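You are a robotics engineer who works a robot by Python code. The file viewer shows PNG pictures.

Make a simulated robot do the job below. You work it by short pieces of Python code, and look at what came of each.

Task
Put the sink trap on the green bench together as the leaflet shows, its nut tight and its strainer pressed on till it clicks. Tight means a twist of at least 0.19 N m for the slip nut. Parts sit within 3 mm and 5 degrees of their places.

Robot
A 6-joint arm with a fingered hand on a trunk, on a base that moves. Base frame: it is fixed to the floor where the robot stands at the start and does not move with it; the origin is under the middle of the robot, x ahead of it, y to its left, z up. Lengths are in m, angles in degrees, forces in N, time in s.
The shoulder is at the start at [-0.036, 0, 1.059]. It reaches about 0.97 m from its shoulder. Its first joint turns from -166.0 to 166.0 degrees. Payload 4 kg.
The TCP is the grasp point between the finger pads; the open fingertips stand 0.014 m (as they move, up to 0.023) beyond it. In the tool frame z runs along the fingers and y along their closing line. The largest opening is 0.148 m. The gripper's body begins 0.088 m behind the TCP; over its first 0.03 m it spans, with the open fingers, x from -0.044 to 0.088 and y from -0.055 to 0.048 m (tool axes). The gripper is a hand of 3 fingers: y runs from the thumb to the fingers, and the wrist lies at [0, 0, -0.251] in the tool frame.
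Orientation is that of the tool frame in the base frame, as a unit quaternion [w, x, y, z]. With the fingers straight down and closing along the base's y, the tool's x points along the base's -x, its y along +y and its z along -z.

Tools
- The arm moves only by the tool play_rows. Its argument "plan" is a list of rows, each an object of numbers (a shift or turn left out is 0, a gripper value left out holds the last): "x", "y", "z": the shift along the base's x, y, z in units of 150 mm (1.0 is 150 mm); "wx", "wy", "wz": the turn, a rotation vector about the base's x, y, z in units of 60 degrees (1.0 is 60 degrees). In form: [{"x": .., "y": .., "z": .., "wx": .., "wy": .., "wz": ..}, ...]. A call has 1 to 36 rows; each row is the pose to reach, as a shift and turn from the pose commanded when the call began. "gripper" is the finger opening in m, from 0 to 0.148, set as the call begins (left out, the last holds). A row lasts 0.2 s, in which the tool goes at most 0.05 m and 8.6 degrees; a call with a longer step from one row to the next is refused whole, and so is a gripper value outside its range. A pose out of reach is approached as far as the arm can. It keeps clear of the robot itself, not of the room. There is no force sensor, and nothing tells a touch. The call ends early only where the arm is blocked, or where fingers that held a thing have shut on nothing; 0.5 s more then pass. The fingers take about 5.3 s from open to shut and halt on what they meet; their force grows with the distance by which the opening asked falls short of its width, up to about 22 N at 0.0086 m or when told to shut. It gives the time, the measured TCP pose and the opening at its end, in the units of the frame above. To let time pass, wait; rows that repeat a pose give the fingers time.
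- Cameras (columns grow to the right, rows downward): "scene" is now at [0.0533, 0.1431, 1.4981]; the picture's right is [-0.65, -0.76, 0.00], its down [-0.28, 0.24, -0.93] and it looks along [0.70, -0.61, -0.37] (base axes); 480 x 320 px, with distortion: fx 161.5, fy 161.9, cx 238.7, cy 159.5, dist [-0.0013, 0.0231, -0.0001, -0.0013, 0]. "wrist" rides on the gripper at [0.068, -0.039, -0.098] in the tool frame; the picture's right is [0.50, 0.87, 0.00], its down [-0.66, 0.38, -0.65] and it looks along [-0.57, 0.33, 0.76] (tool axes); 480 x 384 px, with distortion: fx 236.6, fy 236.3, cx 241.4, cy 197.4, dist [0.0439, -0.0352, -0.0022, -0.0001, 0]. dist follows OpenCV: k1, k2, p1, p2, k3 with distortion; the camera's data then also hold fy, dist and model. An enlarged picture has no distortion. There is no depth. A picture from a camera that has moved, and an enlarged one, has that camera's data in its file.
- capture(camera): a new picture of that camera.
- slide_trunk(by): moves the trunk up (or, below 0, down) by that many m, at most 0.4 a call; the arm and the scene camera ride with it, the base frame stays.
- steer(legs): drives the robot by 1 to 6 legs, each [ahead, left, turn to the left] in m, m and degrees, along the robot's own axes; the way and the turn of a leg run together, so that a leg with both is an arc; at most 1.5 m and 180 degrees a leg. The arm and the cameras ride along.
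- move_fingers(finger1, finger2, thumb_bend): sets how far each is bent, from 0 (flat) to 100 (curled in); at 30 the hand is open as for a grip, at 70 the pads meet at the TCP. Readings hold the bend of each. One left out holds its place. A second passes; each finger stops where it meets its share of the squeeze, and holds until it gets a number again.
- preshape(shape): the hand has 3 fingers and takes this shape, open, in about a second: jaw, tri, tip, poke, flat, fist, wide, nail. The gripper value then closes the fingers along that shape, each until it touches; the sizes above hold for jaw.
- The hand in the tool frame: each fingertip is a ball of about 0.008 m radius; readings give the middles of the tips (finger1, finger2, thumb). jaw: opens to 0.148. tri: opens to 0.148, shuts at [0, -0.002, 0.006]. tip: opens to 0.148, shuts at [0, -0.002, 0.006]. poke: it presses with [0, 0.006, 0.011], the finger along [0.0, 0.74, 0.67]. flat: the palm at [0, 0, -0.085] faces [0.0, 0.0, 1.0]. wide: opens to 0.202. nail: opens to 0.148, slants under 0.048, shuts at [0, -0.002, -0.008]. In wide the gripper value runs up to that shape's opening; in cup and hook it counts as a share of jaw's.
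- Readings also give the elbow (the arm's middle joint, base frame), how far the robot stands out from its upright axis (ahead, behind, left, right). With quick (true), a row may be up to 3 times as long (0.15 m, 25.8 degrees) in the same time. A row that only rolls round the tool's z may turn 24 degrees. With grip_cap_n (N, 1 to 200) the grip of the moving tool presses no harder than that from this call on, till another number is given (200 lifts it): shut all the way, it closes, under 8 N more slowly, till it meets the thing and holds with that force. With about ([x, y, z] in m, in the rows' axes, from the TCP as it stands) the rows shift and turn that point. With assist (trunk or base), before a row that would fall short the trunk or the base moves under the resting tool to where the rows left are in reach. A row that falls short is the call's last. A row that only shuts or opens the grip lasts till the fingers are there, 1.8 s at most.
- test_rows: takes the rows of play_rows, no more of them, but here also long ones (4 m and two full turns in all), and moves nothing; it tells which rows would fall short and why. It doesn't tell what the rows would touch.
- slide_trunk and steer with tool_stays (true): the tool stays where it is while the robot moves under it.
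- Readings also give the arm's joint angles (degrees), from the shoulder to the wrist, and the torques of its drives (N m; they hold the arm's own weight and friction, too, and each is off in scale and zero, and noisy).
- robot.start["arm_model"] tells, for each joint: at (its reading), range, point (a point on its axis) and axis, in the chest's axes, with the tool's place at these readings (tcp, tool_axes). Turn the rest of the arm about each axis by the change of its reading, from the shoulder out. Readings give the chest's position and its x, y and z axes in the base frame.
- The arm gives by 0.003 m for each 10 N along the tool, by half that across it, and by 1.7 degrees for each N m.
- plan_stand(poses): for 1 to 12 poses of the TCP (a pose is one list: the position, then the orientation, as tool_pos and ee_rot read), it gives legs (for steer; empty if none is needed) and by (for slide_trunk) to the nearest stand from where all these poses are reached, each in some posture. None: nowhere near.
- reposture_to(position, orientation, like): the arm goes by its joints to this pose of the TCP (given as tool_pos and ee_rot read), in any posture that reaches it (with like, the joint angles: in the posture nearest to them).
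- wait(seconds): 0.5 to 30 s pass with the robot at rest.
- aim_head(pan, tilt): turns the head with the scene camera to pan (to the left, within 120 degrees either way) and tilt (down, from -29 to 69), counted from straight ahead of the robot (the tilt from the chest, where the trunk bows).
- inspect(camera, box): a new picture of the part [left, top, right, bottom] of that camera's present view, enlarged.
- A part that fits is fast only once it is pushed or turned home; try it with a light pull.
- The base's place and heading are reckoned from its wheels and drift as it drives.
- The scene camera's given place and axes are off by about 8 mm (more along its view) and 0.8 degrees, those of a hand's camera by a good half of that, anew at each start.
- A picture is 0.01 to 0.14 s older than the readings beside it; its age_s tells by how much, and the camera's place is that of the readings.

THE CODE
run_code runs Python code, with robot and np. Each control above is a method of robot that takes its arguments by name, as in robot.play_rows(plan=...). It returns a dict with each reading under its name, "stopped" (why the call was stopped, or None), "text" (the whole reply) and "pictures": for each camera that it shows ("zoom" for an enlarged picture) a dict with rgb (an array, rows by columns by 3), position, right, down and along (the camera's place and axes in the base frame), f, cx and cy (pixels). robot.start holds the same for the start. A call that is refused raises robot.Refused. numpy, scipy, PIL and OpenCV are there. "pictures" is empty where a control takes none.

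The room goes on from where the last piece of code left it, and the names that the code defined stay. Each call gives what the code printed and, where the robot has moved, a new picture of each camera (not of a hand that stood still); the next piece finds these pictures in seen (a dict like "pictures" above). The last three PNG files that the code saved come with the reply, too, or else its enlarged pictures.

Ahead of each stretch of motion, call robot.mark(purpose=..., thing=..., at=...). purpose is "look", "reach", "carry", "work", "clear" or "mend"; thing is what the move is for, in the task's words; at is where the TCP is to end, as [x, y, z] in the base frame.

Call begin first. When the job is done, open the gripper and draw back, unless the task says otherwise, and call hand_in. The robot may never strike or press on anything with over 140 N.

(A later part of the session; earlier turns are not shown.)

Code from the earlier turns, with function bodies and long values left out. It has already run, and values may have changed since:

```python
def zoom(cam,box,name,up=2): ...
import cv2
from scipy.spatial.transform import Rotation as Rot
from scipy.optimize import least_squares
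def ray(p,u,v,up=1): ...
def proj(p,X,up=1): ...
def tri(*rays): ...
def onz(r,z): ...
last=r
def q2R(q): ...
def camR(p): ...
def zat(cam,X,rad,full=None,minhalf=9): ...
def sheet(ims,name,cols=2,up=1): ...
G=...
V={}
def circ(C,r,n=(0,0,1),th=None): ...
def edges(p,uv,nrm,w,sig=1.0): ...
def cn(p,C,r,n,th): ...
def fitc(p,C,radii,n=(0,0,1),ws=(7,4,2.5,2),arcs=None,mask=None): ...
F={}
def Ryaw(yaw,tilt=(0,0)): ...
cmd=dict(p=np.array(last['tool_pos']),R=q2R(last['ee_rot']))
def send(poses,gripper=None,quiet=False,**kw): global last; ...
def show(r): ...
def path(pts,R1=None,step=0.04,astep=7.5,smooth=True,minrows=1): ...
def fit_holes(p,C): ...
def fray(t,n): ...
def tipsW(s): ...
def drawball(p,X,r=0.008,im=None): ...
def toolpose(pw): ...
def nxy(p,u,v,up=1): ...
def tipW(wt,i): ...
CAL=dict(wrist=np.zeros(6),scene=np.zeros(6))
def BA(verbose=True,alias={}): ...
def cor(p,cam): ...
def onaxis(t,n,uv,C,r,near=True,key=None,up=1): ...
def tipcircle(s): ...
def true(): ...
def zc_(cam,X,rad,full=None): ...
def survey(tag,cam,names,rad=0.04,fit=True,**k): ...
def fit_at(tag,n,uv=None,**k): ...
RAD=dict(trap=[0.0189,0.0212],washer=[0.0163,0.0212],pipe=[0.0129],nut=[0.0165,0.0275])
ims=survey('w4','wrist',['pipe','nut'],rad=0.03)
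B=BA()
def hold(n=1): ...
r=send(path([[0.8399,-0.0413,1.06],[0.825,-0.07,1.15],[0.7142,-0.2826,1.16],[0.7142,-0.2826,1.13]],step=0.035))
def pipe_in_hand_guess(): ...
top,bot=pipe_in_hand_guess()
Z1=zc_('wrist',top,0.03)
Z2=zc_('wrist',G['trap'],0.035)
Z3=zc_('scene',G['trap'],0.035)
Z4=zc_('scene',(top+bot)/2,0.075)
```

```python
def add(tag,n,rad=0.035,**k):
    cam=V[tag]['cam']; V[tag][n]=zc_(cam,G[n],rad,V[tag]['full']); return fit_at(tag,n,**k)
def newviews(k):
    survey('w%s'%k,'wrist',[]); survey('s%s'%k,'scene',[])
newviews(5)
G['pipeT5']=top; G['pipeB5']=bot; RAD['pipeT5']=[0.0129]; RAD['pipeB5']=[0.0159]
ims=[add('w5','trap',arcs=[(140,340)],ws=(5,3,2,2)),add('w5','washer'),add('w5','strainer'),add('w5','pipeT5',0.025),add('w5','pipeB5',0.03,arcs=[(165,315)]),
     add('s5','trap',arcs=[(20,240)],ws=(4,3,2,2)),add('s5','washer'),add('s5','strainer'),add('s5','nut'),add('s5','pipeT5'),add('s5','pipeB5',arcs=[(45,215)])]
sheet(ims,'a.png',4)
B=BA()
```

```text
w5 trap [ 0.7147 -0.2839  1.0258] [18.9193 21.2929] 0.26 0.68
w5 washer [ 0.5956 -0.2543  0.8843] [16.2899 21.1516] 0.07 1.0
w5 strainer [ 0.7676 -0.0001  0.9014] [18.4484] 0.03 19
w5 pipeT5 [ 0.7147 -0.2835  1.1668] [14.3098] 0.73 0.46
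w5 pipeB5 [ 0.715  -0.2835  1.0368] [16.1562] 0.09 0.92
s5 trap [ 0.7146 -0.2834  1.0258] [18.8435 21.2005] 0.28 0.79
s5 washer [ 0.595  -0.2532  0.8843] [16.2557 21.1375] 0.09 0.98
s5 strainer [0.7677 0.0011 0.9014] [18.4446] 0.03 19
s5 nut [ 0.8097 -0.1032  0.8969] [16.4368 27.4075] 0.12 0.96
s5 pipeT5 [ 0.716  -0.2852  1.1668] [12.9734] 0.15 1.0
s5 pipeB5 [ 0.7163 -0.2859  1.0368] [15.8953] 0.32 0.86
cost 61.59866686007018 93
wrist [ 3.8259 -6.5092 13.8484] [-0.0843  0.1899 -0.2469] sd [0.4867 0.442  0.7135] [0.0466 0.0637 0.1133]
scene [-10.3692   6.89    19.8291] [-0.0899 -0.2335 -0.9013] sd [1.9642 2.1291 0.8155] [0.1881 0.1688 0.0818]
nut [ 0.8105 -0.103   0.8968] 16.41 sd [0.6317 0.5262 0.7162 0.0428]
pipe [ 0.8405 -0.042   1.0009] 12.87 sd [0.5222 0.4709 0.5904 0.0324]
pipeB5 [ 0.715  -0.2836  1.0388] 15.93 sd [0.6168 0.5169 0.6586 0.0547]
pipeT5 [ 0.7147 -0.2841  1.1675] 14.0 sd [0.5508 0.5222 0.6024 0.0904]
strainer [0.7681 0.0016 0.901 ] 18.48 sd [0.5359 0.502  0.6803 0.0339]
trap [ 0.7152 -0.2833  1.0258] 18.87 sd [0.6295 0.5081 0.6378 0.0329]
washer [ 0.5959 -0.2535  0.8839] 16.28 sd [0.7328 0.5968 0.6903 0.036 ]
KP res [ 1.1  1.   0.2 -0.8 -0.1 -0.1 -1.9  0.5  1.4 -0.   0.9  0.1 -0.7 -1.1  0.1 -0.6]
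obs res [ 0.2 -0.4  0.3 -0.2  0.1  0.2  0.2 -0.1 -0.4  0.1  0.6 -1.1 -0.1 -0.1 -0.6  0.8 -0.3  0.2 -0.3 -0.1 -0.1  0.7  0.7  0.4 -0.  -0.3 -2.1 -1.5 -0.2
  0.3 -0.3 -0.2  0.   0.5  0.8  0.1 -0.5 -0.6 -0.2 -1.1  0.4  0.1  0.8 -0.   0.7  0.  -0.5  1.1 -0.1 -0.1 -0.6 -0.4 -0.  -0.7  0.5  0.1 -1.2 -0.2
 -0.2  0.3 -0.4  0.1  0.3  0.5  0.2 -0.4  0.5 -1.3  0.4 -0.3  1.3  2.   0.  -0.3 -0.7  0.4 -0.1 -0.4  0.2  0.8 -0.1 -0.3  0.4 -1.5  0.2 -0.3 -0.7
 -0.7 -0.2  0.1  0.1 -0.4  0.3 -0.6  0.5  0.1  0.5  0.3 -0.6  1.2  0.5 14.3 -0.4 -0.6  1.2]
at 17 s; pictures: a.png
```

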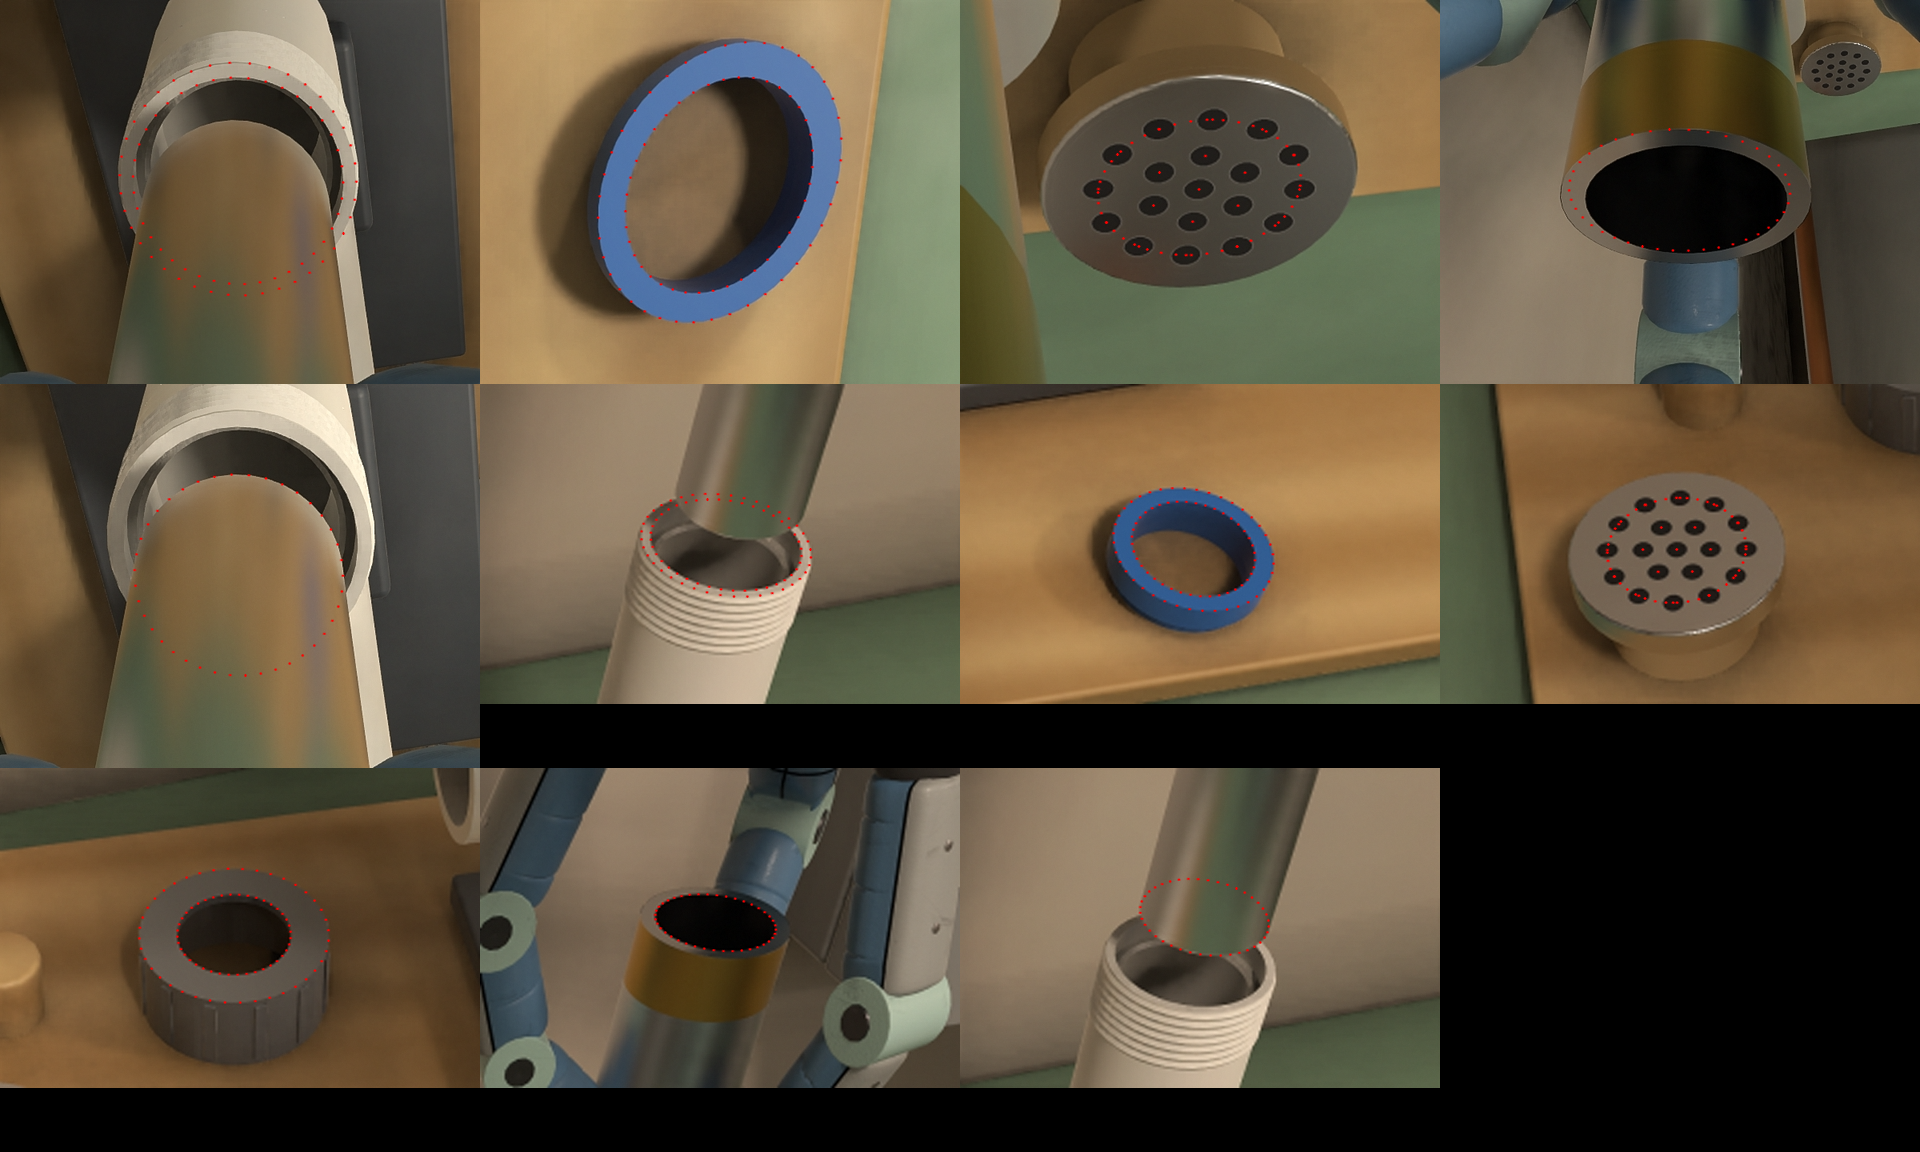

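```python
for n in B: G[n]=B[n][:3].copy()
G['pipeT5'][2]=1.1685
im=fit_at('w5','pipeT5',(246,194),ws=(12,7,4,2))
def BAq(names):
    global B
    B=BA(False)
    for n in B: G[n]=B[n][:3].copy()
    for n in names: print(n,B[n][:3],round(B[n][3]*1000,2))
BAq(['trap','pipeB5','pipeT5']); print(CAL)
sheet([im],'a.png',1)
```

```text
w5 pipeT5 [ 0.7139 -0.2839  1.1685] [12.6751] 0.41 0.93
trap [ 0.7151 -0.2834  1.0257] 18.88
pipeB5 [ 0.7149 -0.2837  1.0387] 15.95
pipeT5 [ 0.7143 -0.2828  1.168 ] 12.89
{'wrist': array([ 0.004 , -0.0066,  0.0136, -0.0016,  0.003 , -0.0043]), 'scene': array([-0.0121,  0.0052,  0.0202, -0.0039, -0.0014, -0.015 ])}
at 17 s; pictures: a.png
```

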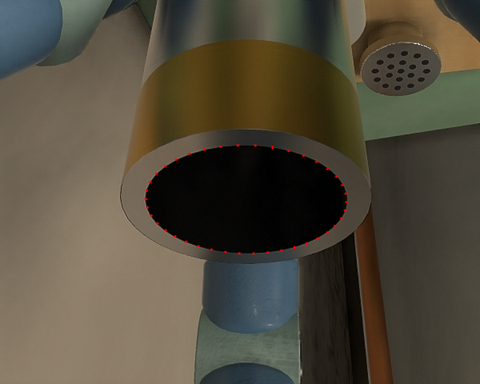

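```python
Rn=Ryaw(30,(0.35,0.25)); xy=cmd['p'][:2]+[0.0005,-0.0002]
rows=path([[*xy,1.119]],Rn,step=0.008)
rows+=[(np.array([*xy,z]),Rn) for z in (1.115,1.111,1.107,1.103,1.099,1.095)]
r=send(rows)
p,R=true()
newviews(6)
G['pipeT6']=p+R@[0,0,-0.0386]; RAD['pipeT6']=[0.0129]
ims=[add('w6','pipeT6',0.03,ws=(12,7,4,2)),add('s6','pipeT6'),add('w6','trap',arcs=[(160,320)],ws=(5,3,2,2)),add('s6','trap',arcs=[(40,220)],ws=(4,3,2,2))]
sheet(ims,'a.png',2)
```

```text
t 18.6 stopped None pos [0.7143, -0.2814, 1.0964] err mm [-0.4  1.4  1.4] rot err [-0.41 -0.03 -0.09] grip 0.0274 bend [63.0, 64.0, 62.0]
   tips [[0.0185, 0.0121, 0.0053], [-0.0184, 0.01, 0.0051], [-0.0001, -0.0195, 0.005]] 
   q [35.1, 18.0, 0.0, 74.9, 5.8, 79.0, -155.4] tau [0.82, -19.12, 0.6, -7.58, -0.04, -0.01, -0.01] chest [0.2193, 0.001, 1.0639]
true [ 0.7154 -0.2844  1.096 ] err mm [ 0.7 -1.6  1. ] rot [-0.27 -0.22 -0.14] tip centre [ 0.7142 -0.2835  1.0908] r 0.0209
w6 pipeT6 [ 0.7153 -0.2835  1.1346] [12.8435] 0.26 1.0
s6 pipeT6 [ 0.7146 -0.2827  1.1346] [12.901] 0.13 1.0
w6 trap [ 0.7155 -0.2835  1.0257] [18.8044 21.1538] 0.22 0.83
s6 trap [ 0.715  -0.2833  1.0257] [18.7826 21.2046] 0.29 0.73
at 19 s; pictures: scene, wrist, a.png
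```

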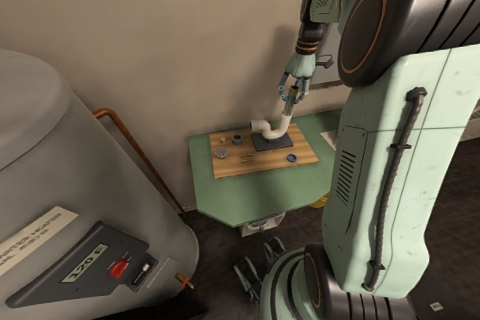

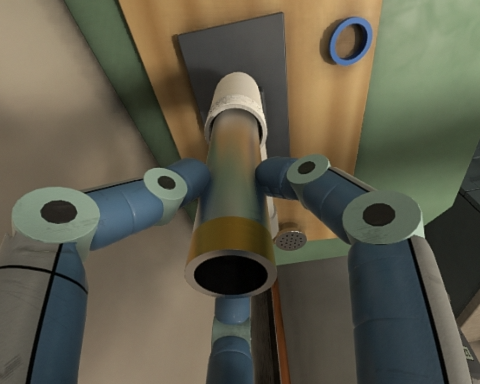

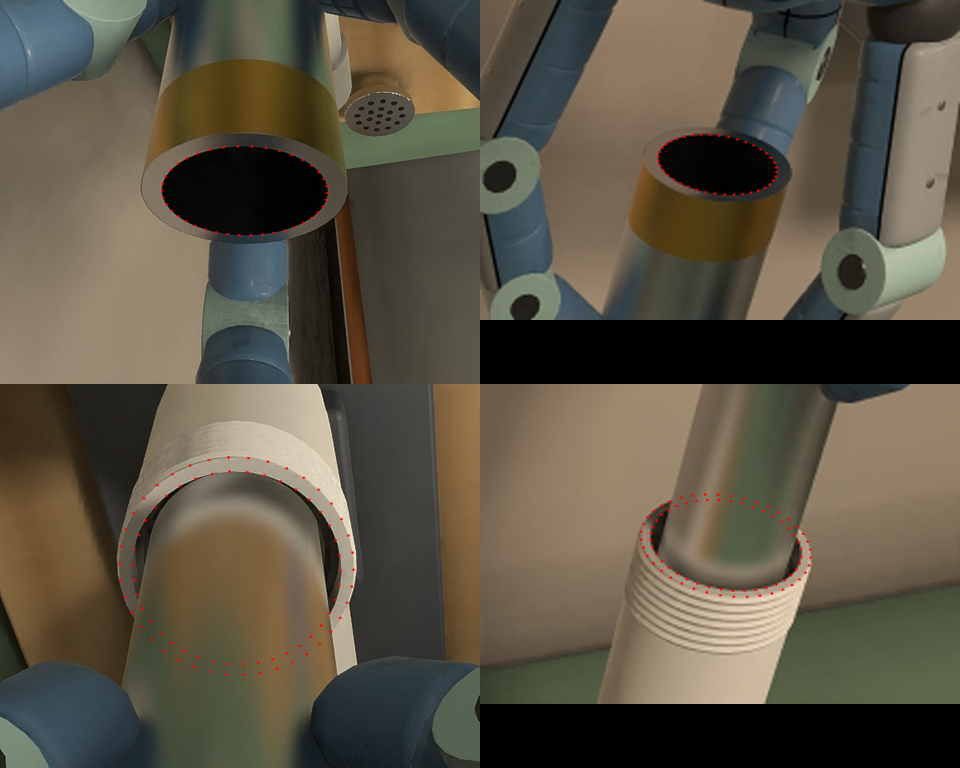

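```python
robot.mark(purpose='work',thing='pipe of the sink trap',at=[*xy,1.076])
def down(z,step=0.003,**k):
    z0=cmd['p'][2]; n=max(1,int(np.ceil(abs(z-z0)/step)))
    return send([(np.array([*cmd['p'][:2],zz]),cmd['R']) for zz in np.linspace(z0,z,n+1)[1:]],**k)
def quick(cam,C,radii,rad=0.03,full=None,**k):
    p=cor(zc_(cam,C,rad,full),cam); return fitc(p,C,radii,**k)
def rayof(f):
    d=f['C']-f['p']['position']; return f['p']['position'],d/np.linalg.norm(d)
def pipetop(guess):
    a=quick('wrist',guess,[0.0129],0.035,ws=(12,7,4,2)); b=quick('scene',guess,[0.0129],0.035,ws=(10,7,4,2))
    X,e=tri(rayof(a),rayof(b)); print('pipe top',X,e,a['r'],b['r'],a['inl'],b['inl']); return X,[a['im'],b['im']]
r=down(1.077)
p,R=true()
X,ims=pipetop(p+R@[0,0,-0.0386]); print('above tcp',X[2]-p[2],'depth',G['trap'][2]-(X[2]-0.13))
sheet(ims,'a.png')
```

```text
t 20.5 stopped None pos [0.7152, -0.2833, 1.0823] err mm [ 0.5 -0.5  5.3] rot err [-0.33  0.11 -0.09] grip 0.0279 bend [63.0, 64.0, 62.0]
   tips [[0.0174, 0.0108, 0.0047], [-0.0184, 0.01, 0.0051], [-0.0001, -0.0195, 0.005]] 
   q [34.8, 18.5, 0.0, 76.4, 5.7, 77.1, -155.3] tau [-0.33, -12.87, 0.77, -3.81, 0.26, 0.27, 0.01] chest [0.2189, 0.0011, 1.064]
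true [ 0.7152 -0.2835  1.0808] err mm [ 0.5 -0.7  3.8] rot [-0.38 -0.01 -0.11] tip centre [ 0.715  -0.2826  1.0759] r 0.0203
pipe top [ 0.7153 -0.283   1.1206] [0.0001, 0.0001] [0.0131] [0.0129] 1.0 1.0
above tcp 0.039773706522125085 depth 0.03512192223278199
at 20 s; pictures: scene, wrist, a.png
```

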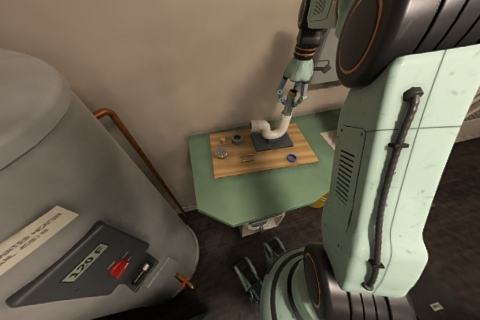

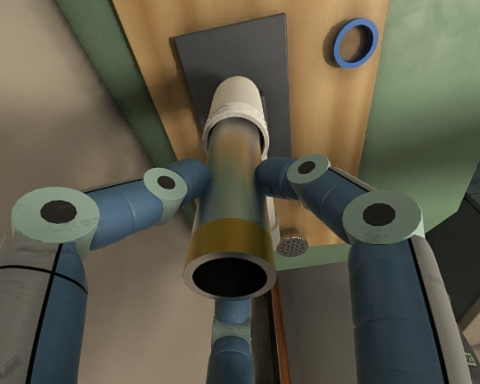

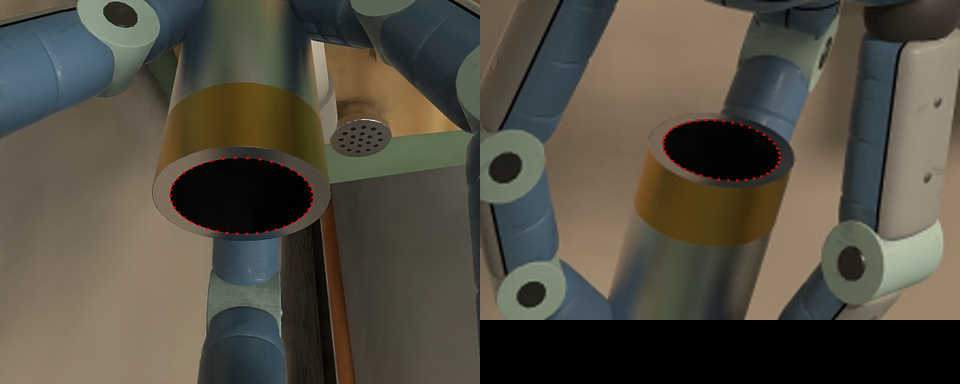

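```python
r=down(1.072,0.0025)
p,R=true()
X,ims=pipetop([0.7153,-0.283,1.1204]); print('above tcp',X[2]-p[2],'depth',G['trap'][2]-(X[2]-0.13))
sheet(ims,'a.png')
```

```text
t 21.3 stopped None pos [0.7156, -0.2831, 1.0821] err mm [ 0.9 -0.3 10.1] rot err [-0.41 -0.03 -0.09] grip 0.0285 bend [63.0, 64.0, 62.0]
   tips [[0.0174, 0.0108, 0.0047], [-0.0184, 0.01, 0.0051], [-0.0001, -0.0195, 0.005]] 
   q [34.8, 18.6, 0.0, 76.4, 5.8, 76.9, -155.3] tau [-0.7, -8.06, 0.78, -1.28, 0.21, -0.07, -0.05] chest [0.2182, 0.0018, 1.0645]
true [ 0.7154 -0.2841  1.0802] err mm [ 0.7 -1.3  8.2] rot [-0.37 -0.   -0.13] tip centre [ 0.7152 -0.2833  1.0753] r 0.0203
pipe top [ 0.7156 -0.2836  1.1206] [0.0001, 0.0001] [0.0129] [0.0128] 1.0 1.0
above tcp 0.04040650557553627 depth 0.03508700348172822
at 21 s; pictures: scene, wrist, a.png
```

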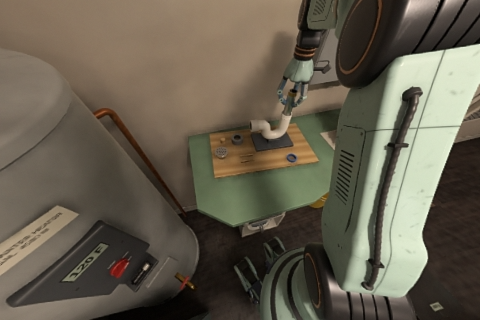

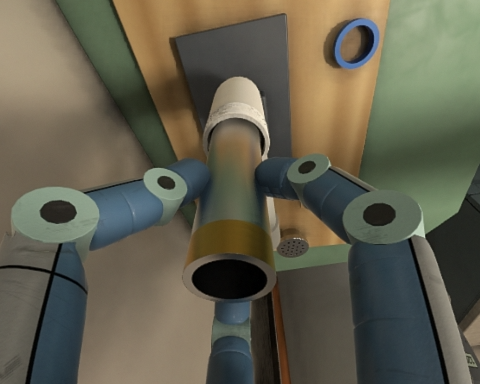

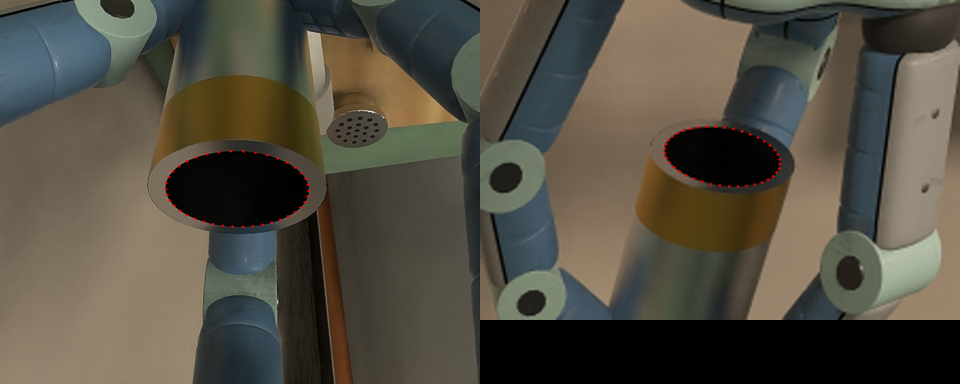

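```python
robot.mark(purpose='clear',thing='pipe of the sink trap',at=[*xy,1.155])
rows=[(np.array([*xy,z]),cmd['R']) for z in (1.077,1.080,1.081,1.083,1.092,1.11,1.132,1.15)]
r=send(rows,gripper=0.066)
p,R=true()
newviews(7); G['pipeT']=np.array([0.7153,-0.2834,1.1206]); RAD['pipeT']=[0.0129]
ims=[add('w7','pipeT',0.035,ws=(12,7,4,2)),add('s7','pipeT'),add('w7','trap',arcs=[(160,320)],ws=(5,3,2,2)),add('s7','trap',arcs=[(40,220)],ws=(4,3,2,2)),add('w7','washer'),add('s7','washer')]
BAq(['trap','pipeT','washer'])
sheet(ims,'a.png',3)
wx,wy=G['washer'][:2]+[-0.0004,0.001]
robot.mark(purpose='reach',thing='blue washer',at=[wx,wy,0.887])
r=send(path([[wx+0.005,wy,1.15],[wx,wy,0.98],[wx,wy,0.915]],Ryaw(30),step=0.035,smooth=0.05))
p,R=true()
newviews(8)
ims=[add('w8','washer',0.04,ws=(12,7,4,2)),add('s8','washer',0.06),add('s8','pipeT'),add('s8','trap',arcs=[(40,220)],ws=(4,3,2,2)),add('s8','strainer'),add('s8','nut')]
sheet(ims,'b.png',3)
```

```text
t 23.4 stopped None pos [0.7151, -0.2836, 1.1511] err mm [ 0.4 -0.8  1.1] rot err [-0.25  0.25 -0.09] grip 0.0671 bend [52.0, 52.0, 52.0]
   tips [[0.0356, 0.0205, 0.0058], [-0.0358, 0.021, 0.0047], [-0.0003, -0.0414, 0.0052]] 
   q [35.7, 18.3, 0.0, 65.3, 5.7, 88.7, -155.0] tau [0.69, -18.2, 0.86, -7.12, -0.03, 0.1, -0.07] chest [0.2184, 0.0011, 1.0629]
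true [ 0.7141 -0.2833  1.1523] err mm [-0.6 -0.5  2.3] rot [-0.15  0.18 -0.12] tip centre [ 0.7144 -0.2832  1.1471] r 0.0413
w7 pipeT [ 0.7149 -0.2823  1.1206] [13.0468] 0.05 1.0
s7 pipeT [ 0.7157 -0.2839  1.1206] [12.8511] 0.1 1.0
w7 trap [ 0.7159 -0.2813  1.0257] [20.9648 23.3732] 0.65 0.55
s7 trap [ 0.715  -0.2832  1.0257] [18.8003 21.2609] 0.25 0.7
w7 washer [ 0.5939 -0.2524  0.8839] [16.3687 21.2548] 0.08 1.0
s7 washer [ 0.5958 -0.2534  0.8839] [16.2711 21.1605] 0.09 0.98
trap [ 0.7154 -0.2835  1.0259] 18.88
pipeT [ 0.7148 -0.2835  1.1213] 12.88
washer [ 0.5959 -0.254   0.8841] 16.29
t 26.4 stopped None pos [0.5954, -0.2534, 0.915] err mm [-0.1 -0.4  0. ] rot err [0.11 0.03 0.02] grip 0.0671 bend [52.0, 52.0, 52.0]
   tips [[0.0356, 0.0205, 0.0058], [-0.0358, 0.021, 0.0047], [-0.0003, -0.0414, 0.0052]] 
   q [38.6, 13.0, 0.0, 116.5, 9.3, 43.1, -164.6] tau [0.91, -14.24, 0.91, -5.28, 0.04, 0.0, -0.01] chest [0.2183, 0.0011, 1.063]
true [ 0.5952 -0.2545  0.9156] err mm [-0.4 -1.5  0.6] rot [ 0.04  0.04 -0.  ] tip centre [ 0.5954 -0.2544  0.9104] r 0.0413
w8 washer [ 0.5959 -0.2529  0.8841] [16.427 21.324] 0.08 0.99
s8 washer [ 0.596  -0.2539  0.8841] [16.2599 21.1767] 0.06 0.98
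s8 pipeT [ 0.7152 -0.2835  1.1213] [12.8557] 0.1 1.0
s8 trap [ 0.7151 -0.2834  1.0259] [18.815  21.0891] 0.17 0.9
s8 strainer [0.768  0.0012 0.9009] [18.5051] 0.03 19
s8 nut [ 0.8106 -0.1033  0.8967] [16.4922 27.5109] 0.11 0.99
at 26 s; pictures: scene, wrist, a.png, b.png
```

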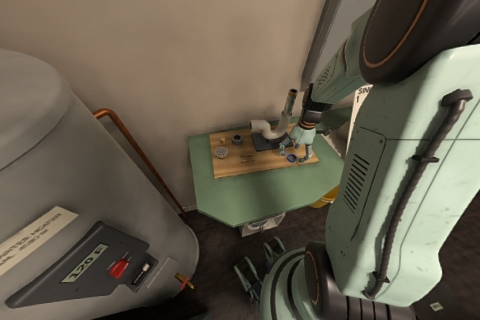

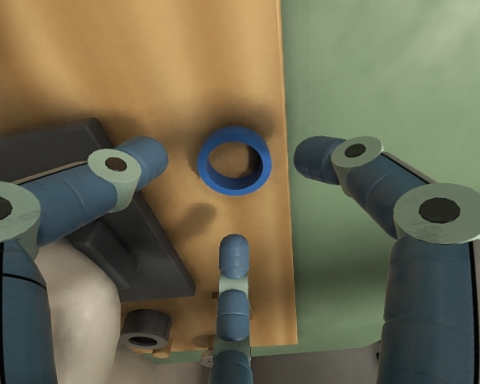

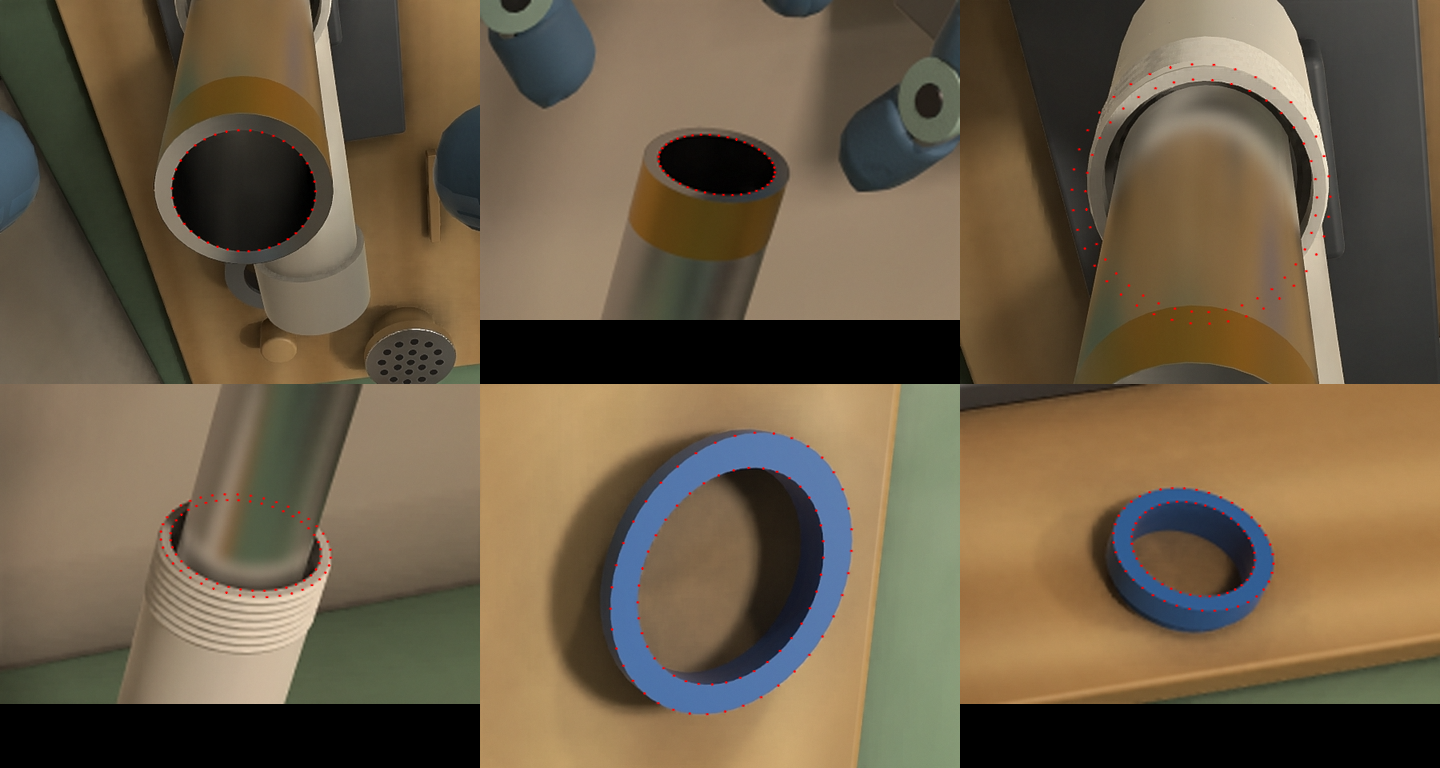

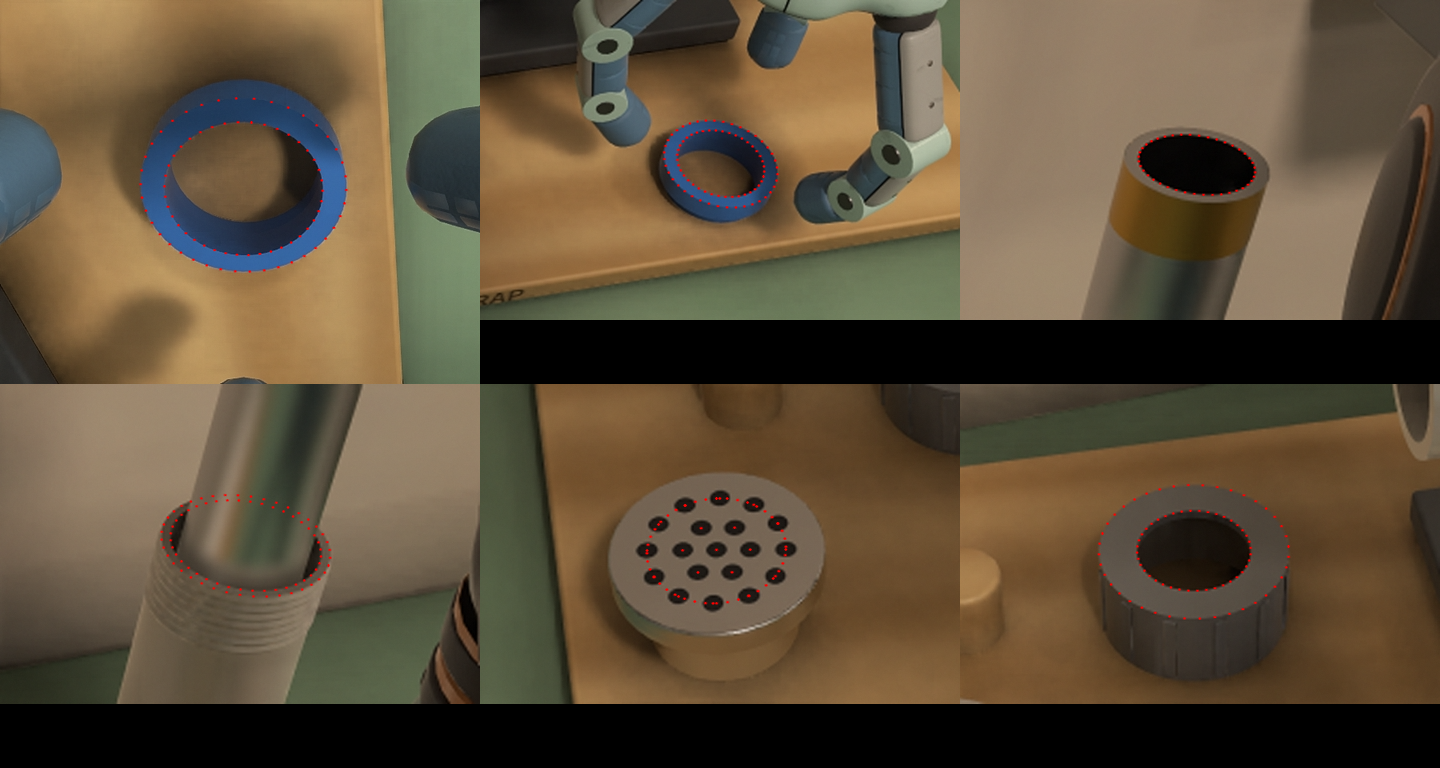

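```python
del F['w7','trap']
def byrad(f,r,i=0): return f['p']['position']+(f['C']-f['p']['position'])*r/f['r'][i]
print(byrad(F['w8','washer'],0.01628),byrad(F['w8','washer'],0.02118,1))
wx,wy=cmd['p'][:2]+[0.0002,0.0007]
r=send(path([[wx,wy,0.886]],step=0.012),gripper=0.056)
p,R=true()
f=quick('wrist',G['washer'],RAD['washer'],0.045,ws=(12,7,4,2)); print(f['C'],f['r'],R.T@(byrad(f,0.02118,1)-p))
sheet([f['im'],zc_('scene',G['washer'],0.045)],'a.png',2,1.5)
```

```text
[ 0.5956 -0.2535  0.8851] [ 0.5957 -0.2534  0.8849]
t 27.7 stopped None pos [0.5969, -0.2522, 0.8874] err mm [1.2 0.1 1.4] rot err [ 0.25 -0.05 -0.09] grip 0.0552 bend [55.0, 55.0, 55.0]
   tips [[0.0306, 0.0178, 0.0058], [-0.0299, 0.0187, 0.0064], [0.0005, -0.0362, 0.0061]] 
   q [37.9, 16.0, 0.0, 117.7, 10.0, 38.8, -164.9] tau [1.0, -14.19, 0.75, -3.84, 0.04, 0.11, -0.05] chest [0.2182, 0.0012, 1.063]
true [ 0.5957 -0.2522  0.8863] err mm [-0.1  0.1  0.3] rot [ 0.2  -0.09 -0.06] tip centre [ 0.5959 -0.2527  0.8802] r 0.0356
[ 0.5951 -0.2527  0.8841] [0.0163 0.0212] [ 0.0007 -0.0002  0.0022]
at 28 s; pictures: scene, wrist, a.png
```

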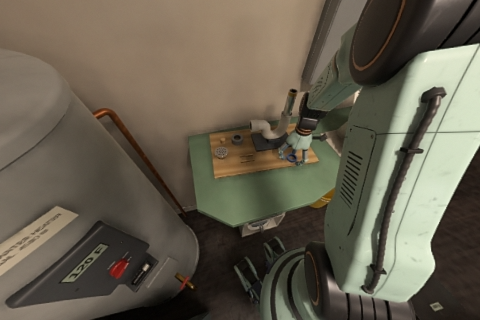

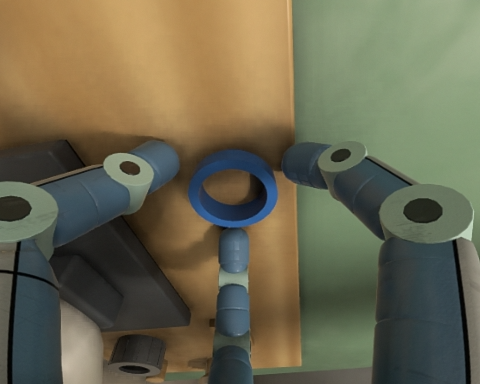

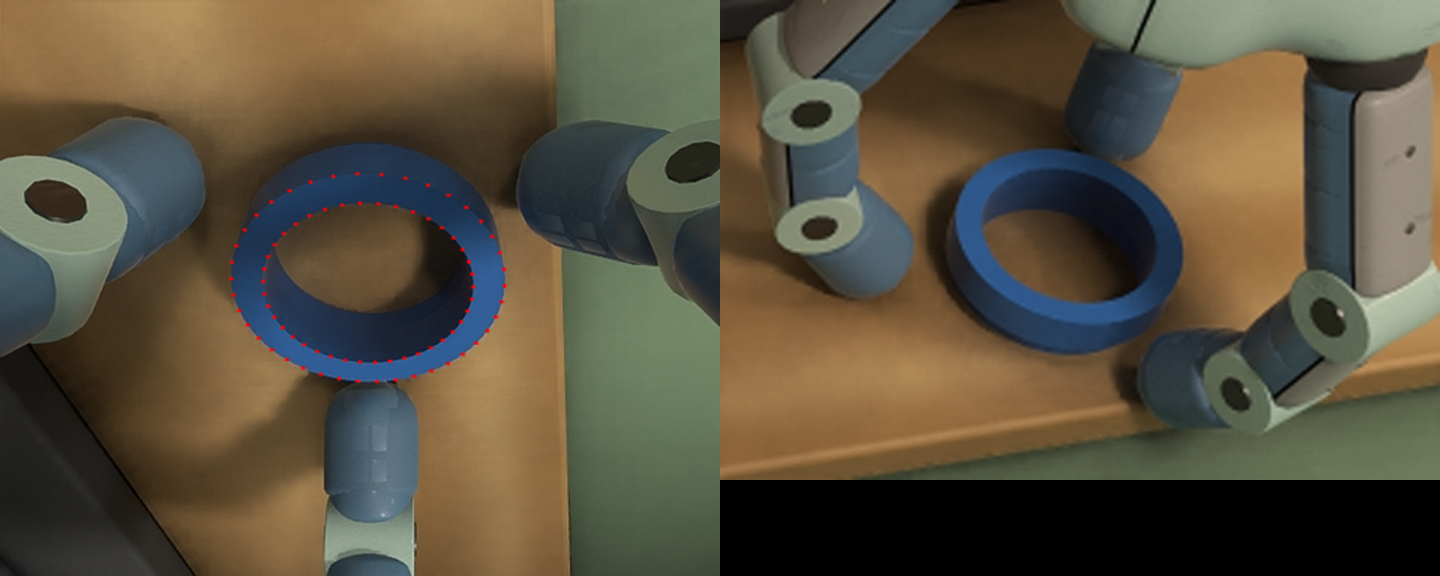

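```python
r=send(hold(1),gripper=0.0,grip_cap_n=10)
p,R=true()
f=quick('wrist',G['washer'],RAD['washer'],0.045,ws=(12,7,4,2)); print(f['C'],f['r'],R.T@(byrad(f,0.02118,1)-p),f['med'])
sheet([f['im'],zc_('scene',G['washer'],0.045)],'a.png',2,1.5)
```

```text
t 29.0 stopped None pos [0.5971, -0.2524, 0.8873] err mm [ 1.4 -0.1  1.3] rot err [ 0.14 -0.08 -0.09] grip 0.0372 bend [60.0, 60.0, 60.0]
   tips [[0.0218, 0.0121, 0.0063], [-0.0241, 0.0136, 0.0064], [0.0005, -0.0262, 0.006]] 
   q [37.9, 16.0, 0.0, 117.8, 10.1, 38.6, -165.0] tau [0.77, -13.25, 0.82, -4.19, -0.05, 0.45, -0.04] chest [0.2184, 0.0011, 1.0629]
true [ 0.5967 -0.254   0.8856] err mm [ 0.9 -1.7 -0.4] rot [ 0.03 -0.13 -0.08] tip centre [ 0.598  -0.2532  0.8794] r 0.0263
[ 0.5974 -0.2529  0.8841] [0.0162 0.021 ] [-0.0018  0.0008  0.0023] 0.1860635951365945
at 29 s; pictures: scene, wrist, a.png
```

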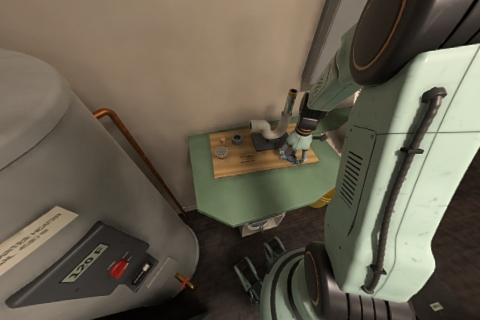

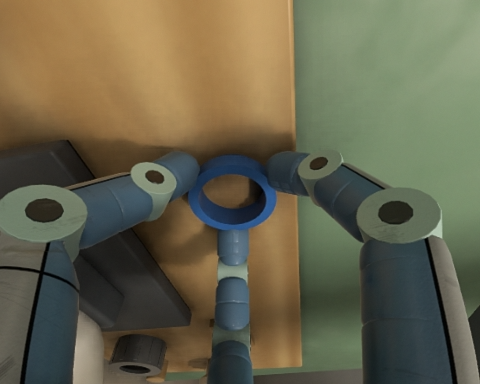

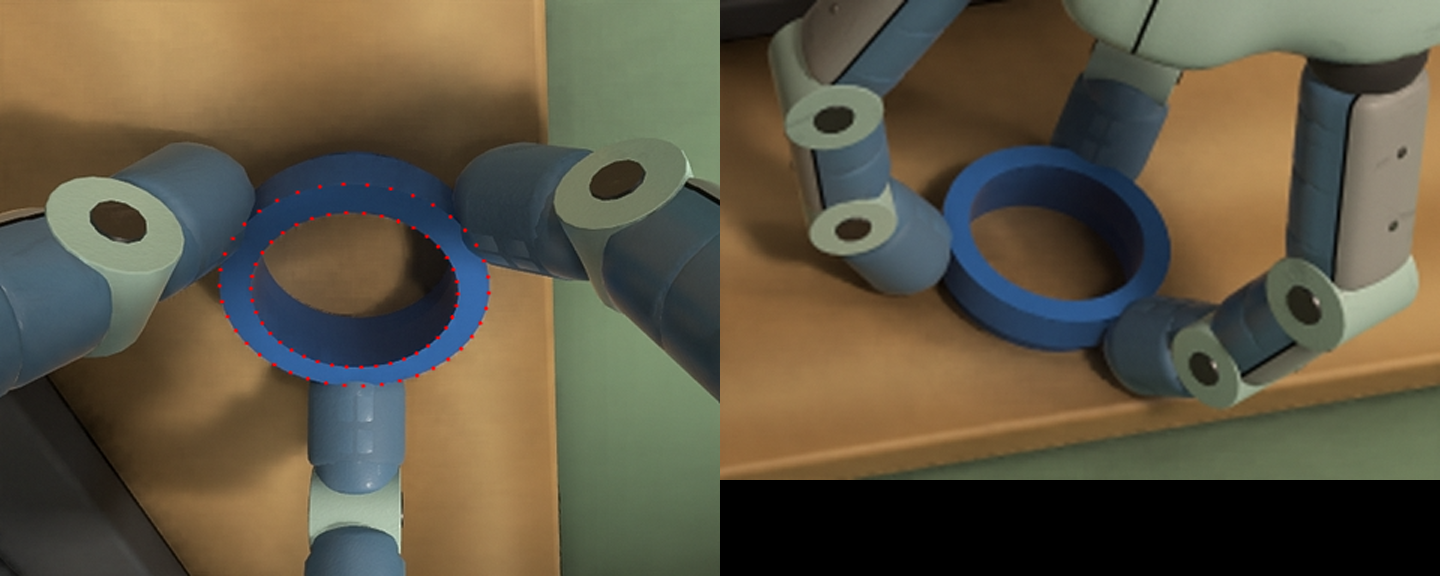

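```python
robot.mark(purpose='carry',thing='blue washer',at=[0.7138,-0.2843,1.038])
r=send(path([[wx,wy,1.06],[wx+0.03,wy-0.008,1.17],[0.7138,-0.2843,1.17],[0.7138,-0.2843,1.144]],step=0.035,smooth=0.04))
p,R=true()
def fit_ring3(views,C,radii,n=(0,0,1),ws=(8,5,3,2),fixr=False):
    """one ring (centre, normal, radii) fitted in several corrected pictures at once; views: (picture, arcs)"""
    x=np.r_[C,n[0],n[1],radii]; k=len(radii)
    ths=[np.linspace(0,2*np.pi,120,endpoint=False) if a is None else np.radians(np.concatenate([np.arange(u,v,3.) for u,v in a])) for _,a in views]
    for w in ws:
        E=[]
        for (p,_),th in zip(views,ths):
            for i in range(k):
                uv,nr=cn(p,x[:3],x[5+i],[x[3],x[4],1],th); E.append((p,th,i,*edges(p,uv,nr,w)))
        def res(y):
            o=[(y[5:]-radii)*(1e5 if fixr else 1e2)]
            for p,th,i,e,ok in E:
                uv,nr=cn(p,y[:3],y[5+i],[y[3],y[4],1],th); o.append(((e-uv)*nr).sum(1)[ok])
            return np.concatenate(o)
        s=least_squares(res,x,loss='cauchy',f_scale=max(.4,w/4),x_scale=np.r_[[1e-3]*3,.03,.03,[1e-3]*k]); x=s.x
    ims=[]
    for p,_ in views:
        im=p['rgb'].copy()
        for r in x[5:]:
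            for u,v in proj(p,circ(x[:3],r,[x[3],x[4],1]))[::3]: cv2.circle(im,(int(u*16),int(v*16)),10,(255,0,0),-1,cv2.LINE_AA,4)
        ims.append(im)
    print('ring',x[:3],'lean deg',np.round(np.degrees(x[3:5]),2),'r',x[5:]*1000,'med',round(float(np.median(abs(s.fun))),2))
    return x,ims
Cw=p+R@[-0.0018,0.0008,0.0023]
mid=(Cw+G['pipeT'])/2
Pw=cor(zc_('wrist',mid,0.035),'wrist');Ps=cor(zc_('scene',mid,0.035),'scene')
xw,ims=fit_ring3([(Pw,None),(Ps,None)],Cw,RAD['washer'])
fit_ring3([(Pw,None)],xw[:3],[0.01628,0.02118],[xw[3],xw[4],1],fixr=True)
xp,ims2=fit_ring3([(Pw,[(160,320)]),(Ps,[(30,230)])],G['pipeT'],[0.0129],fixr=True)
sheet(ims+ims2,'a.png',2,1.5)
```

```text
t 32.4 stopped None pos [0.7157, -0.2833, 1.1448] err mm [1.9 1.  0.8] rot err [-0.03  0.11 -0.09] grip 0.0373 bend [61.0, 59.0, 60.0]
   tips [[0.0221, 0.0122, 0.0048], [-0.0241, 0.0136, 0.0064], [0.0005, -0.0262, 0.006]] 
   q [35.7, 18.1, 0.0, 66.7, 5.9, 87.2, -155.2] tau [0.77, -18.54, 0.71, -6.77, 0.03, -0.02, -0.01] chest [0.2184, 0.0011, 1.0629]
true [ 0.7158 -0.2838  1.1448] err mm [2.  0.5 0.8] rot [ 0.29 -0.02  0.09] tip centre [ 0.7169 -0.283   1.139 ] r 0.0264
ring [ 0.7173 -0.2823  1.1433] lean deg [ 1.25 -0.31] r [16.2587 21.0979] med 0.31
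ring [ 0.7175 -0.282   1.143 ] lean deg [ 1.13 -0.32] r [16.3157 21.1795] med 0.11
ring [ 0.7153 -0.2832  1.1214] lean deg [-0.37  0.32] r [12.8985] med 0.24
at 32 s; pictures: scene, wrist, a.png
```

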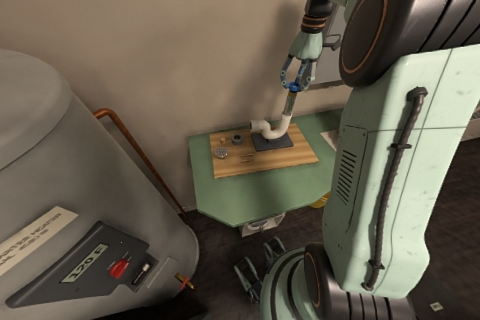

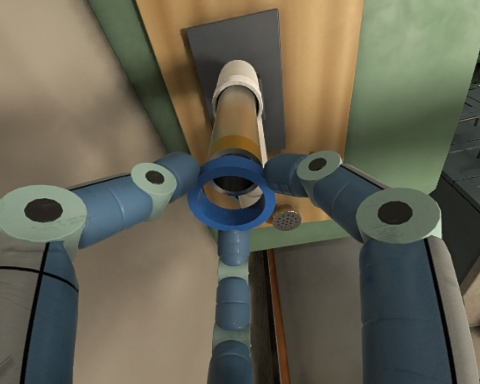

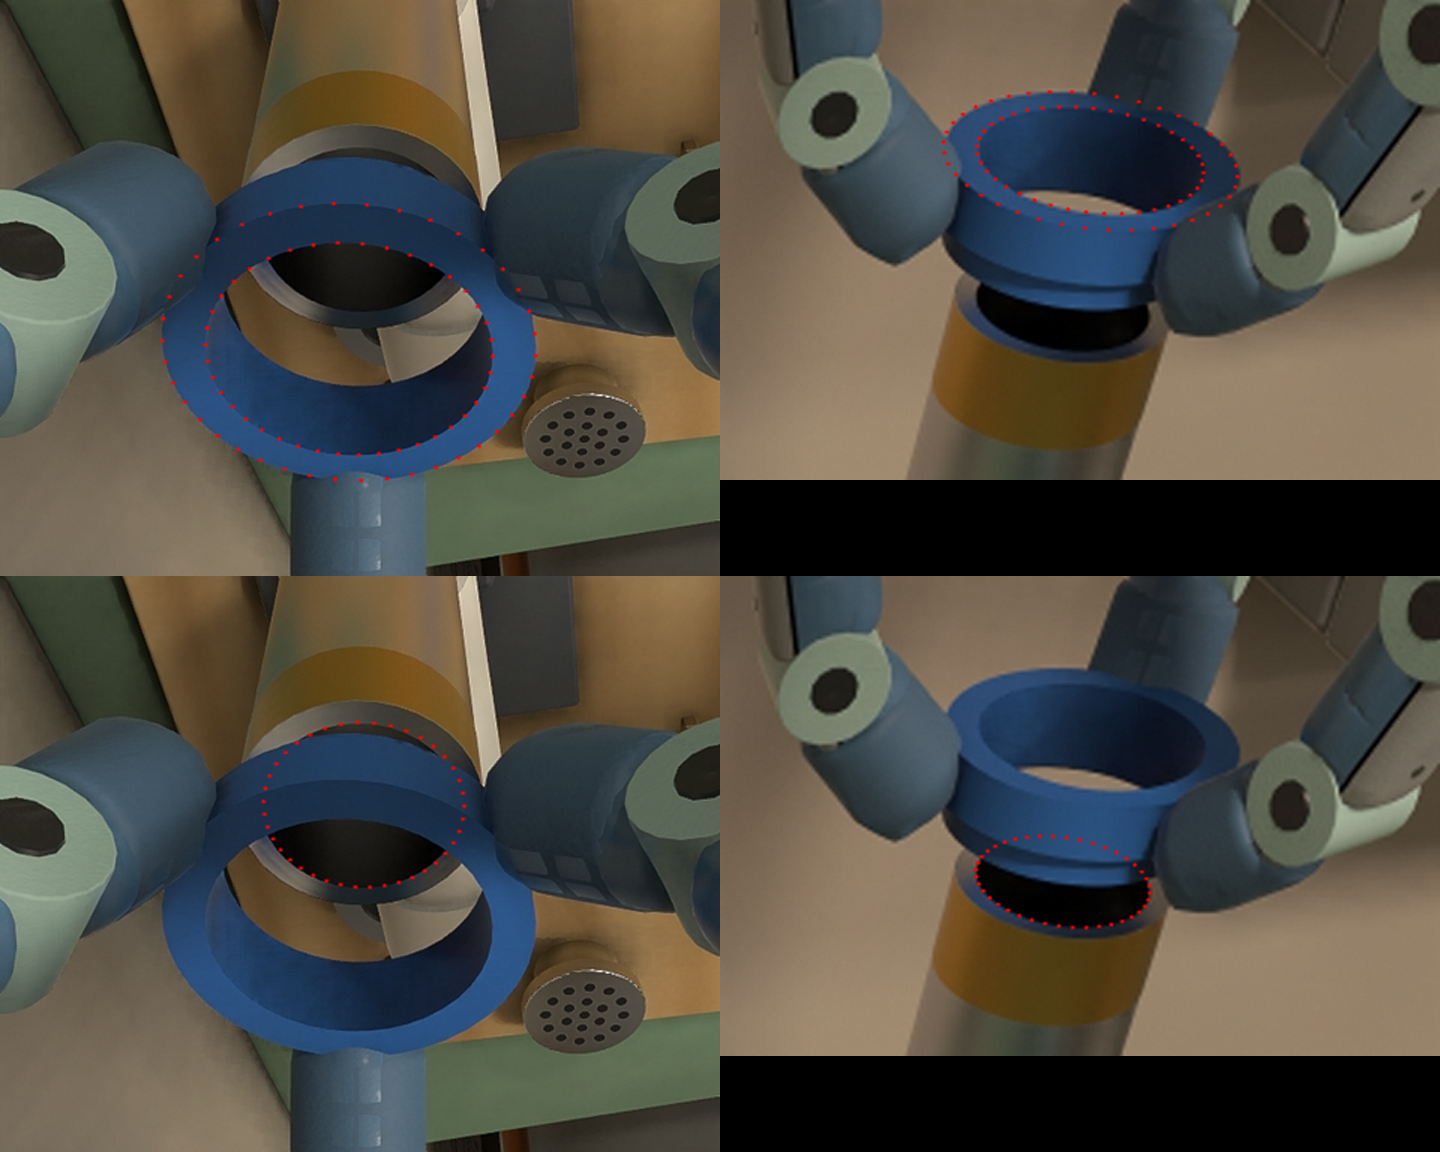

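```python
r=send(path([cmd['p']+[-0.002,-0.0009,-0.0055]],Ryaw(30,(-0.3,-1.0)),step=0.004))
p,R=true()
Cw=xw[:3]+[-0.002,-0.0009,-0.0055]
mid=(Cw+G['pipeT'])/2
Pw=cor(zc_('wrist',mid,0.035),'wrist');Ps=cor(zc_('scene',mid,0.035),'scene')
xw,ims=fit_ring3([(Pw,None),(Ps,None)],Cw,RAD['washer'])
fit_ring3([(Pw,None)],xw[:3],[0.01628,0.02118],[xw[3],xw[4],1],fixr=True)
xp,ims2=fit_ring3([(Pw,[(170,310)]),(Ps,[(50,210)])],G['pipeT']-[0,0,0.014],[0.016],fixr=True)
sheet(ims+ims2,'a.png',2,1.5)
```

```text
t 33.3 stopped None pos [0.7145, -0.284, 1.1398] err mm [2.7 1.2 1.3] rot err [-0.21 -0.2   0.02] grip 0.0374 bend [61.0, 59.0, 60.0]
   tips [[0.0205, 0.0128, 0.0059], [-0.0241, 0.0136, 0.0064], [0.0005, -0.0262, 0.006]] 
   q [36.0, 16.9, 0.0, 69.5, 6.1, 84.4, -155.7] tau [0.48, -18.03, 0.89, -7.18, -0.09, 0.04, 0.02] chest [0.2183, 0.0012, 1.0629]
true [ 0.7135 -0.2854  1.1396] err mm [ 1.7 -0.2  1.1] rot [-0.26 -0.11 -0.08] tip centre [ 0.7156 -0.2847  1.1336] r 0.0261
ring [ 0.7151 -0.2838  1.1382] lean deg [-0.09  0.43] r [16.2281 21.0631] med 0.11
ring [ 0.7153 -0.2835  1.1378] lean deg [-0.05  0.5 ] r [16.3113 21.1794] med 0.1
ring [ 0.7153 -0.2832  1.1074] lean deg [-0.46  0.05] r [16.0005] med 0.09
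at 33 s; pictures: scene, wrist, a.png
```

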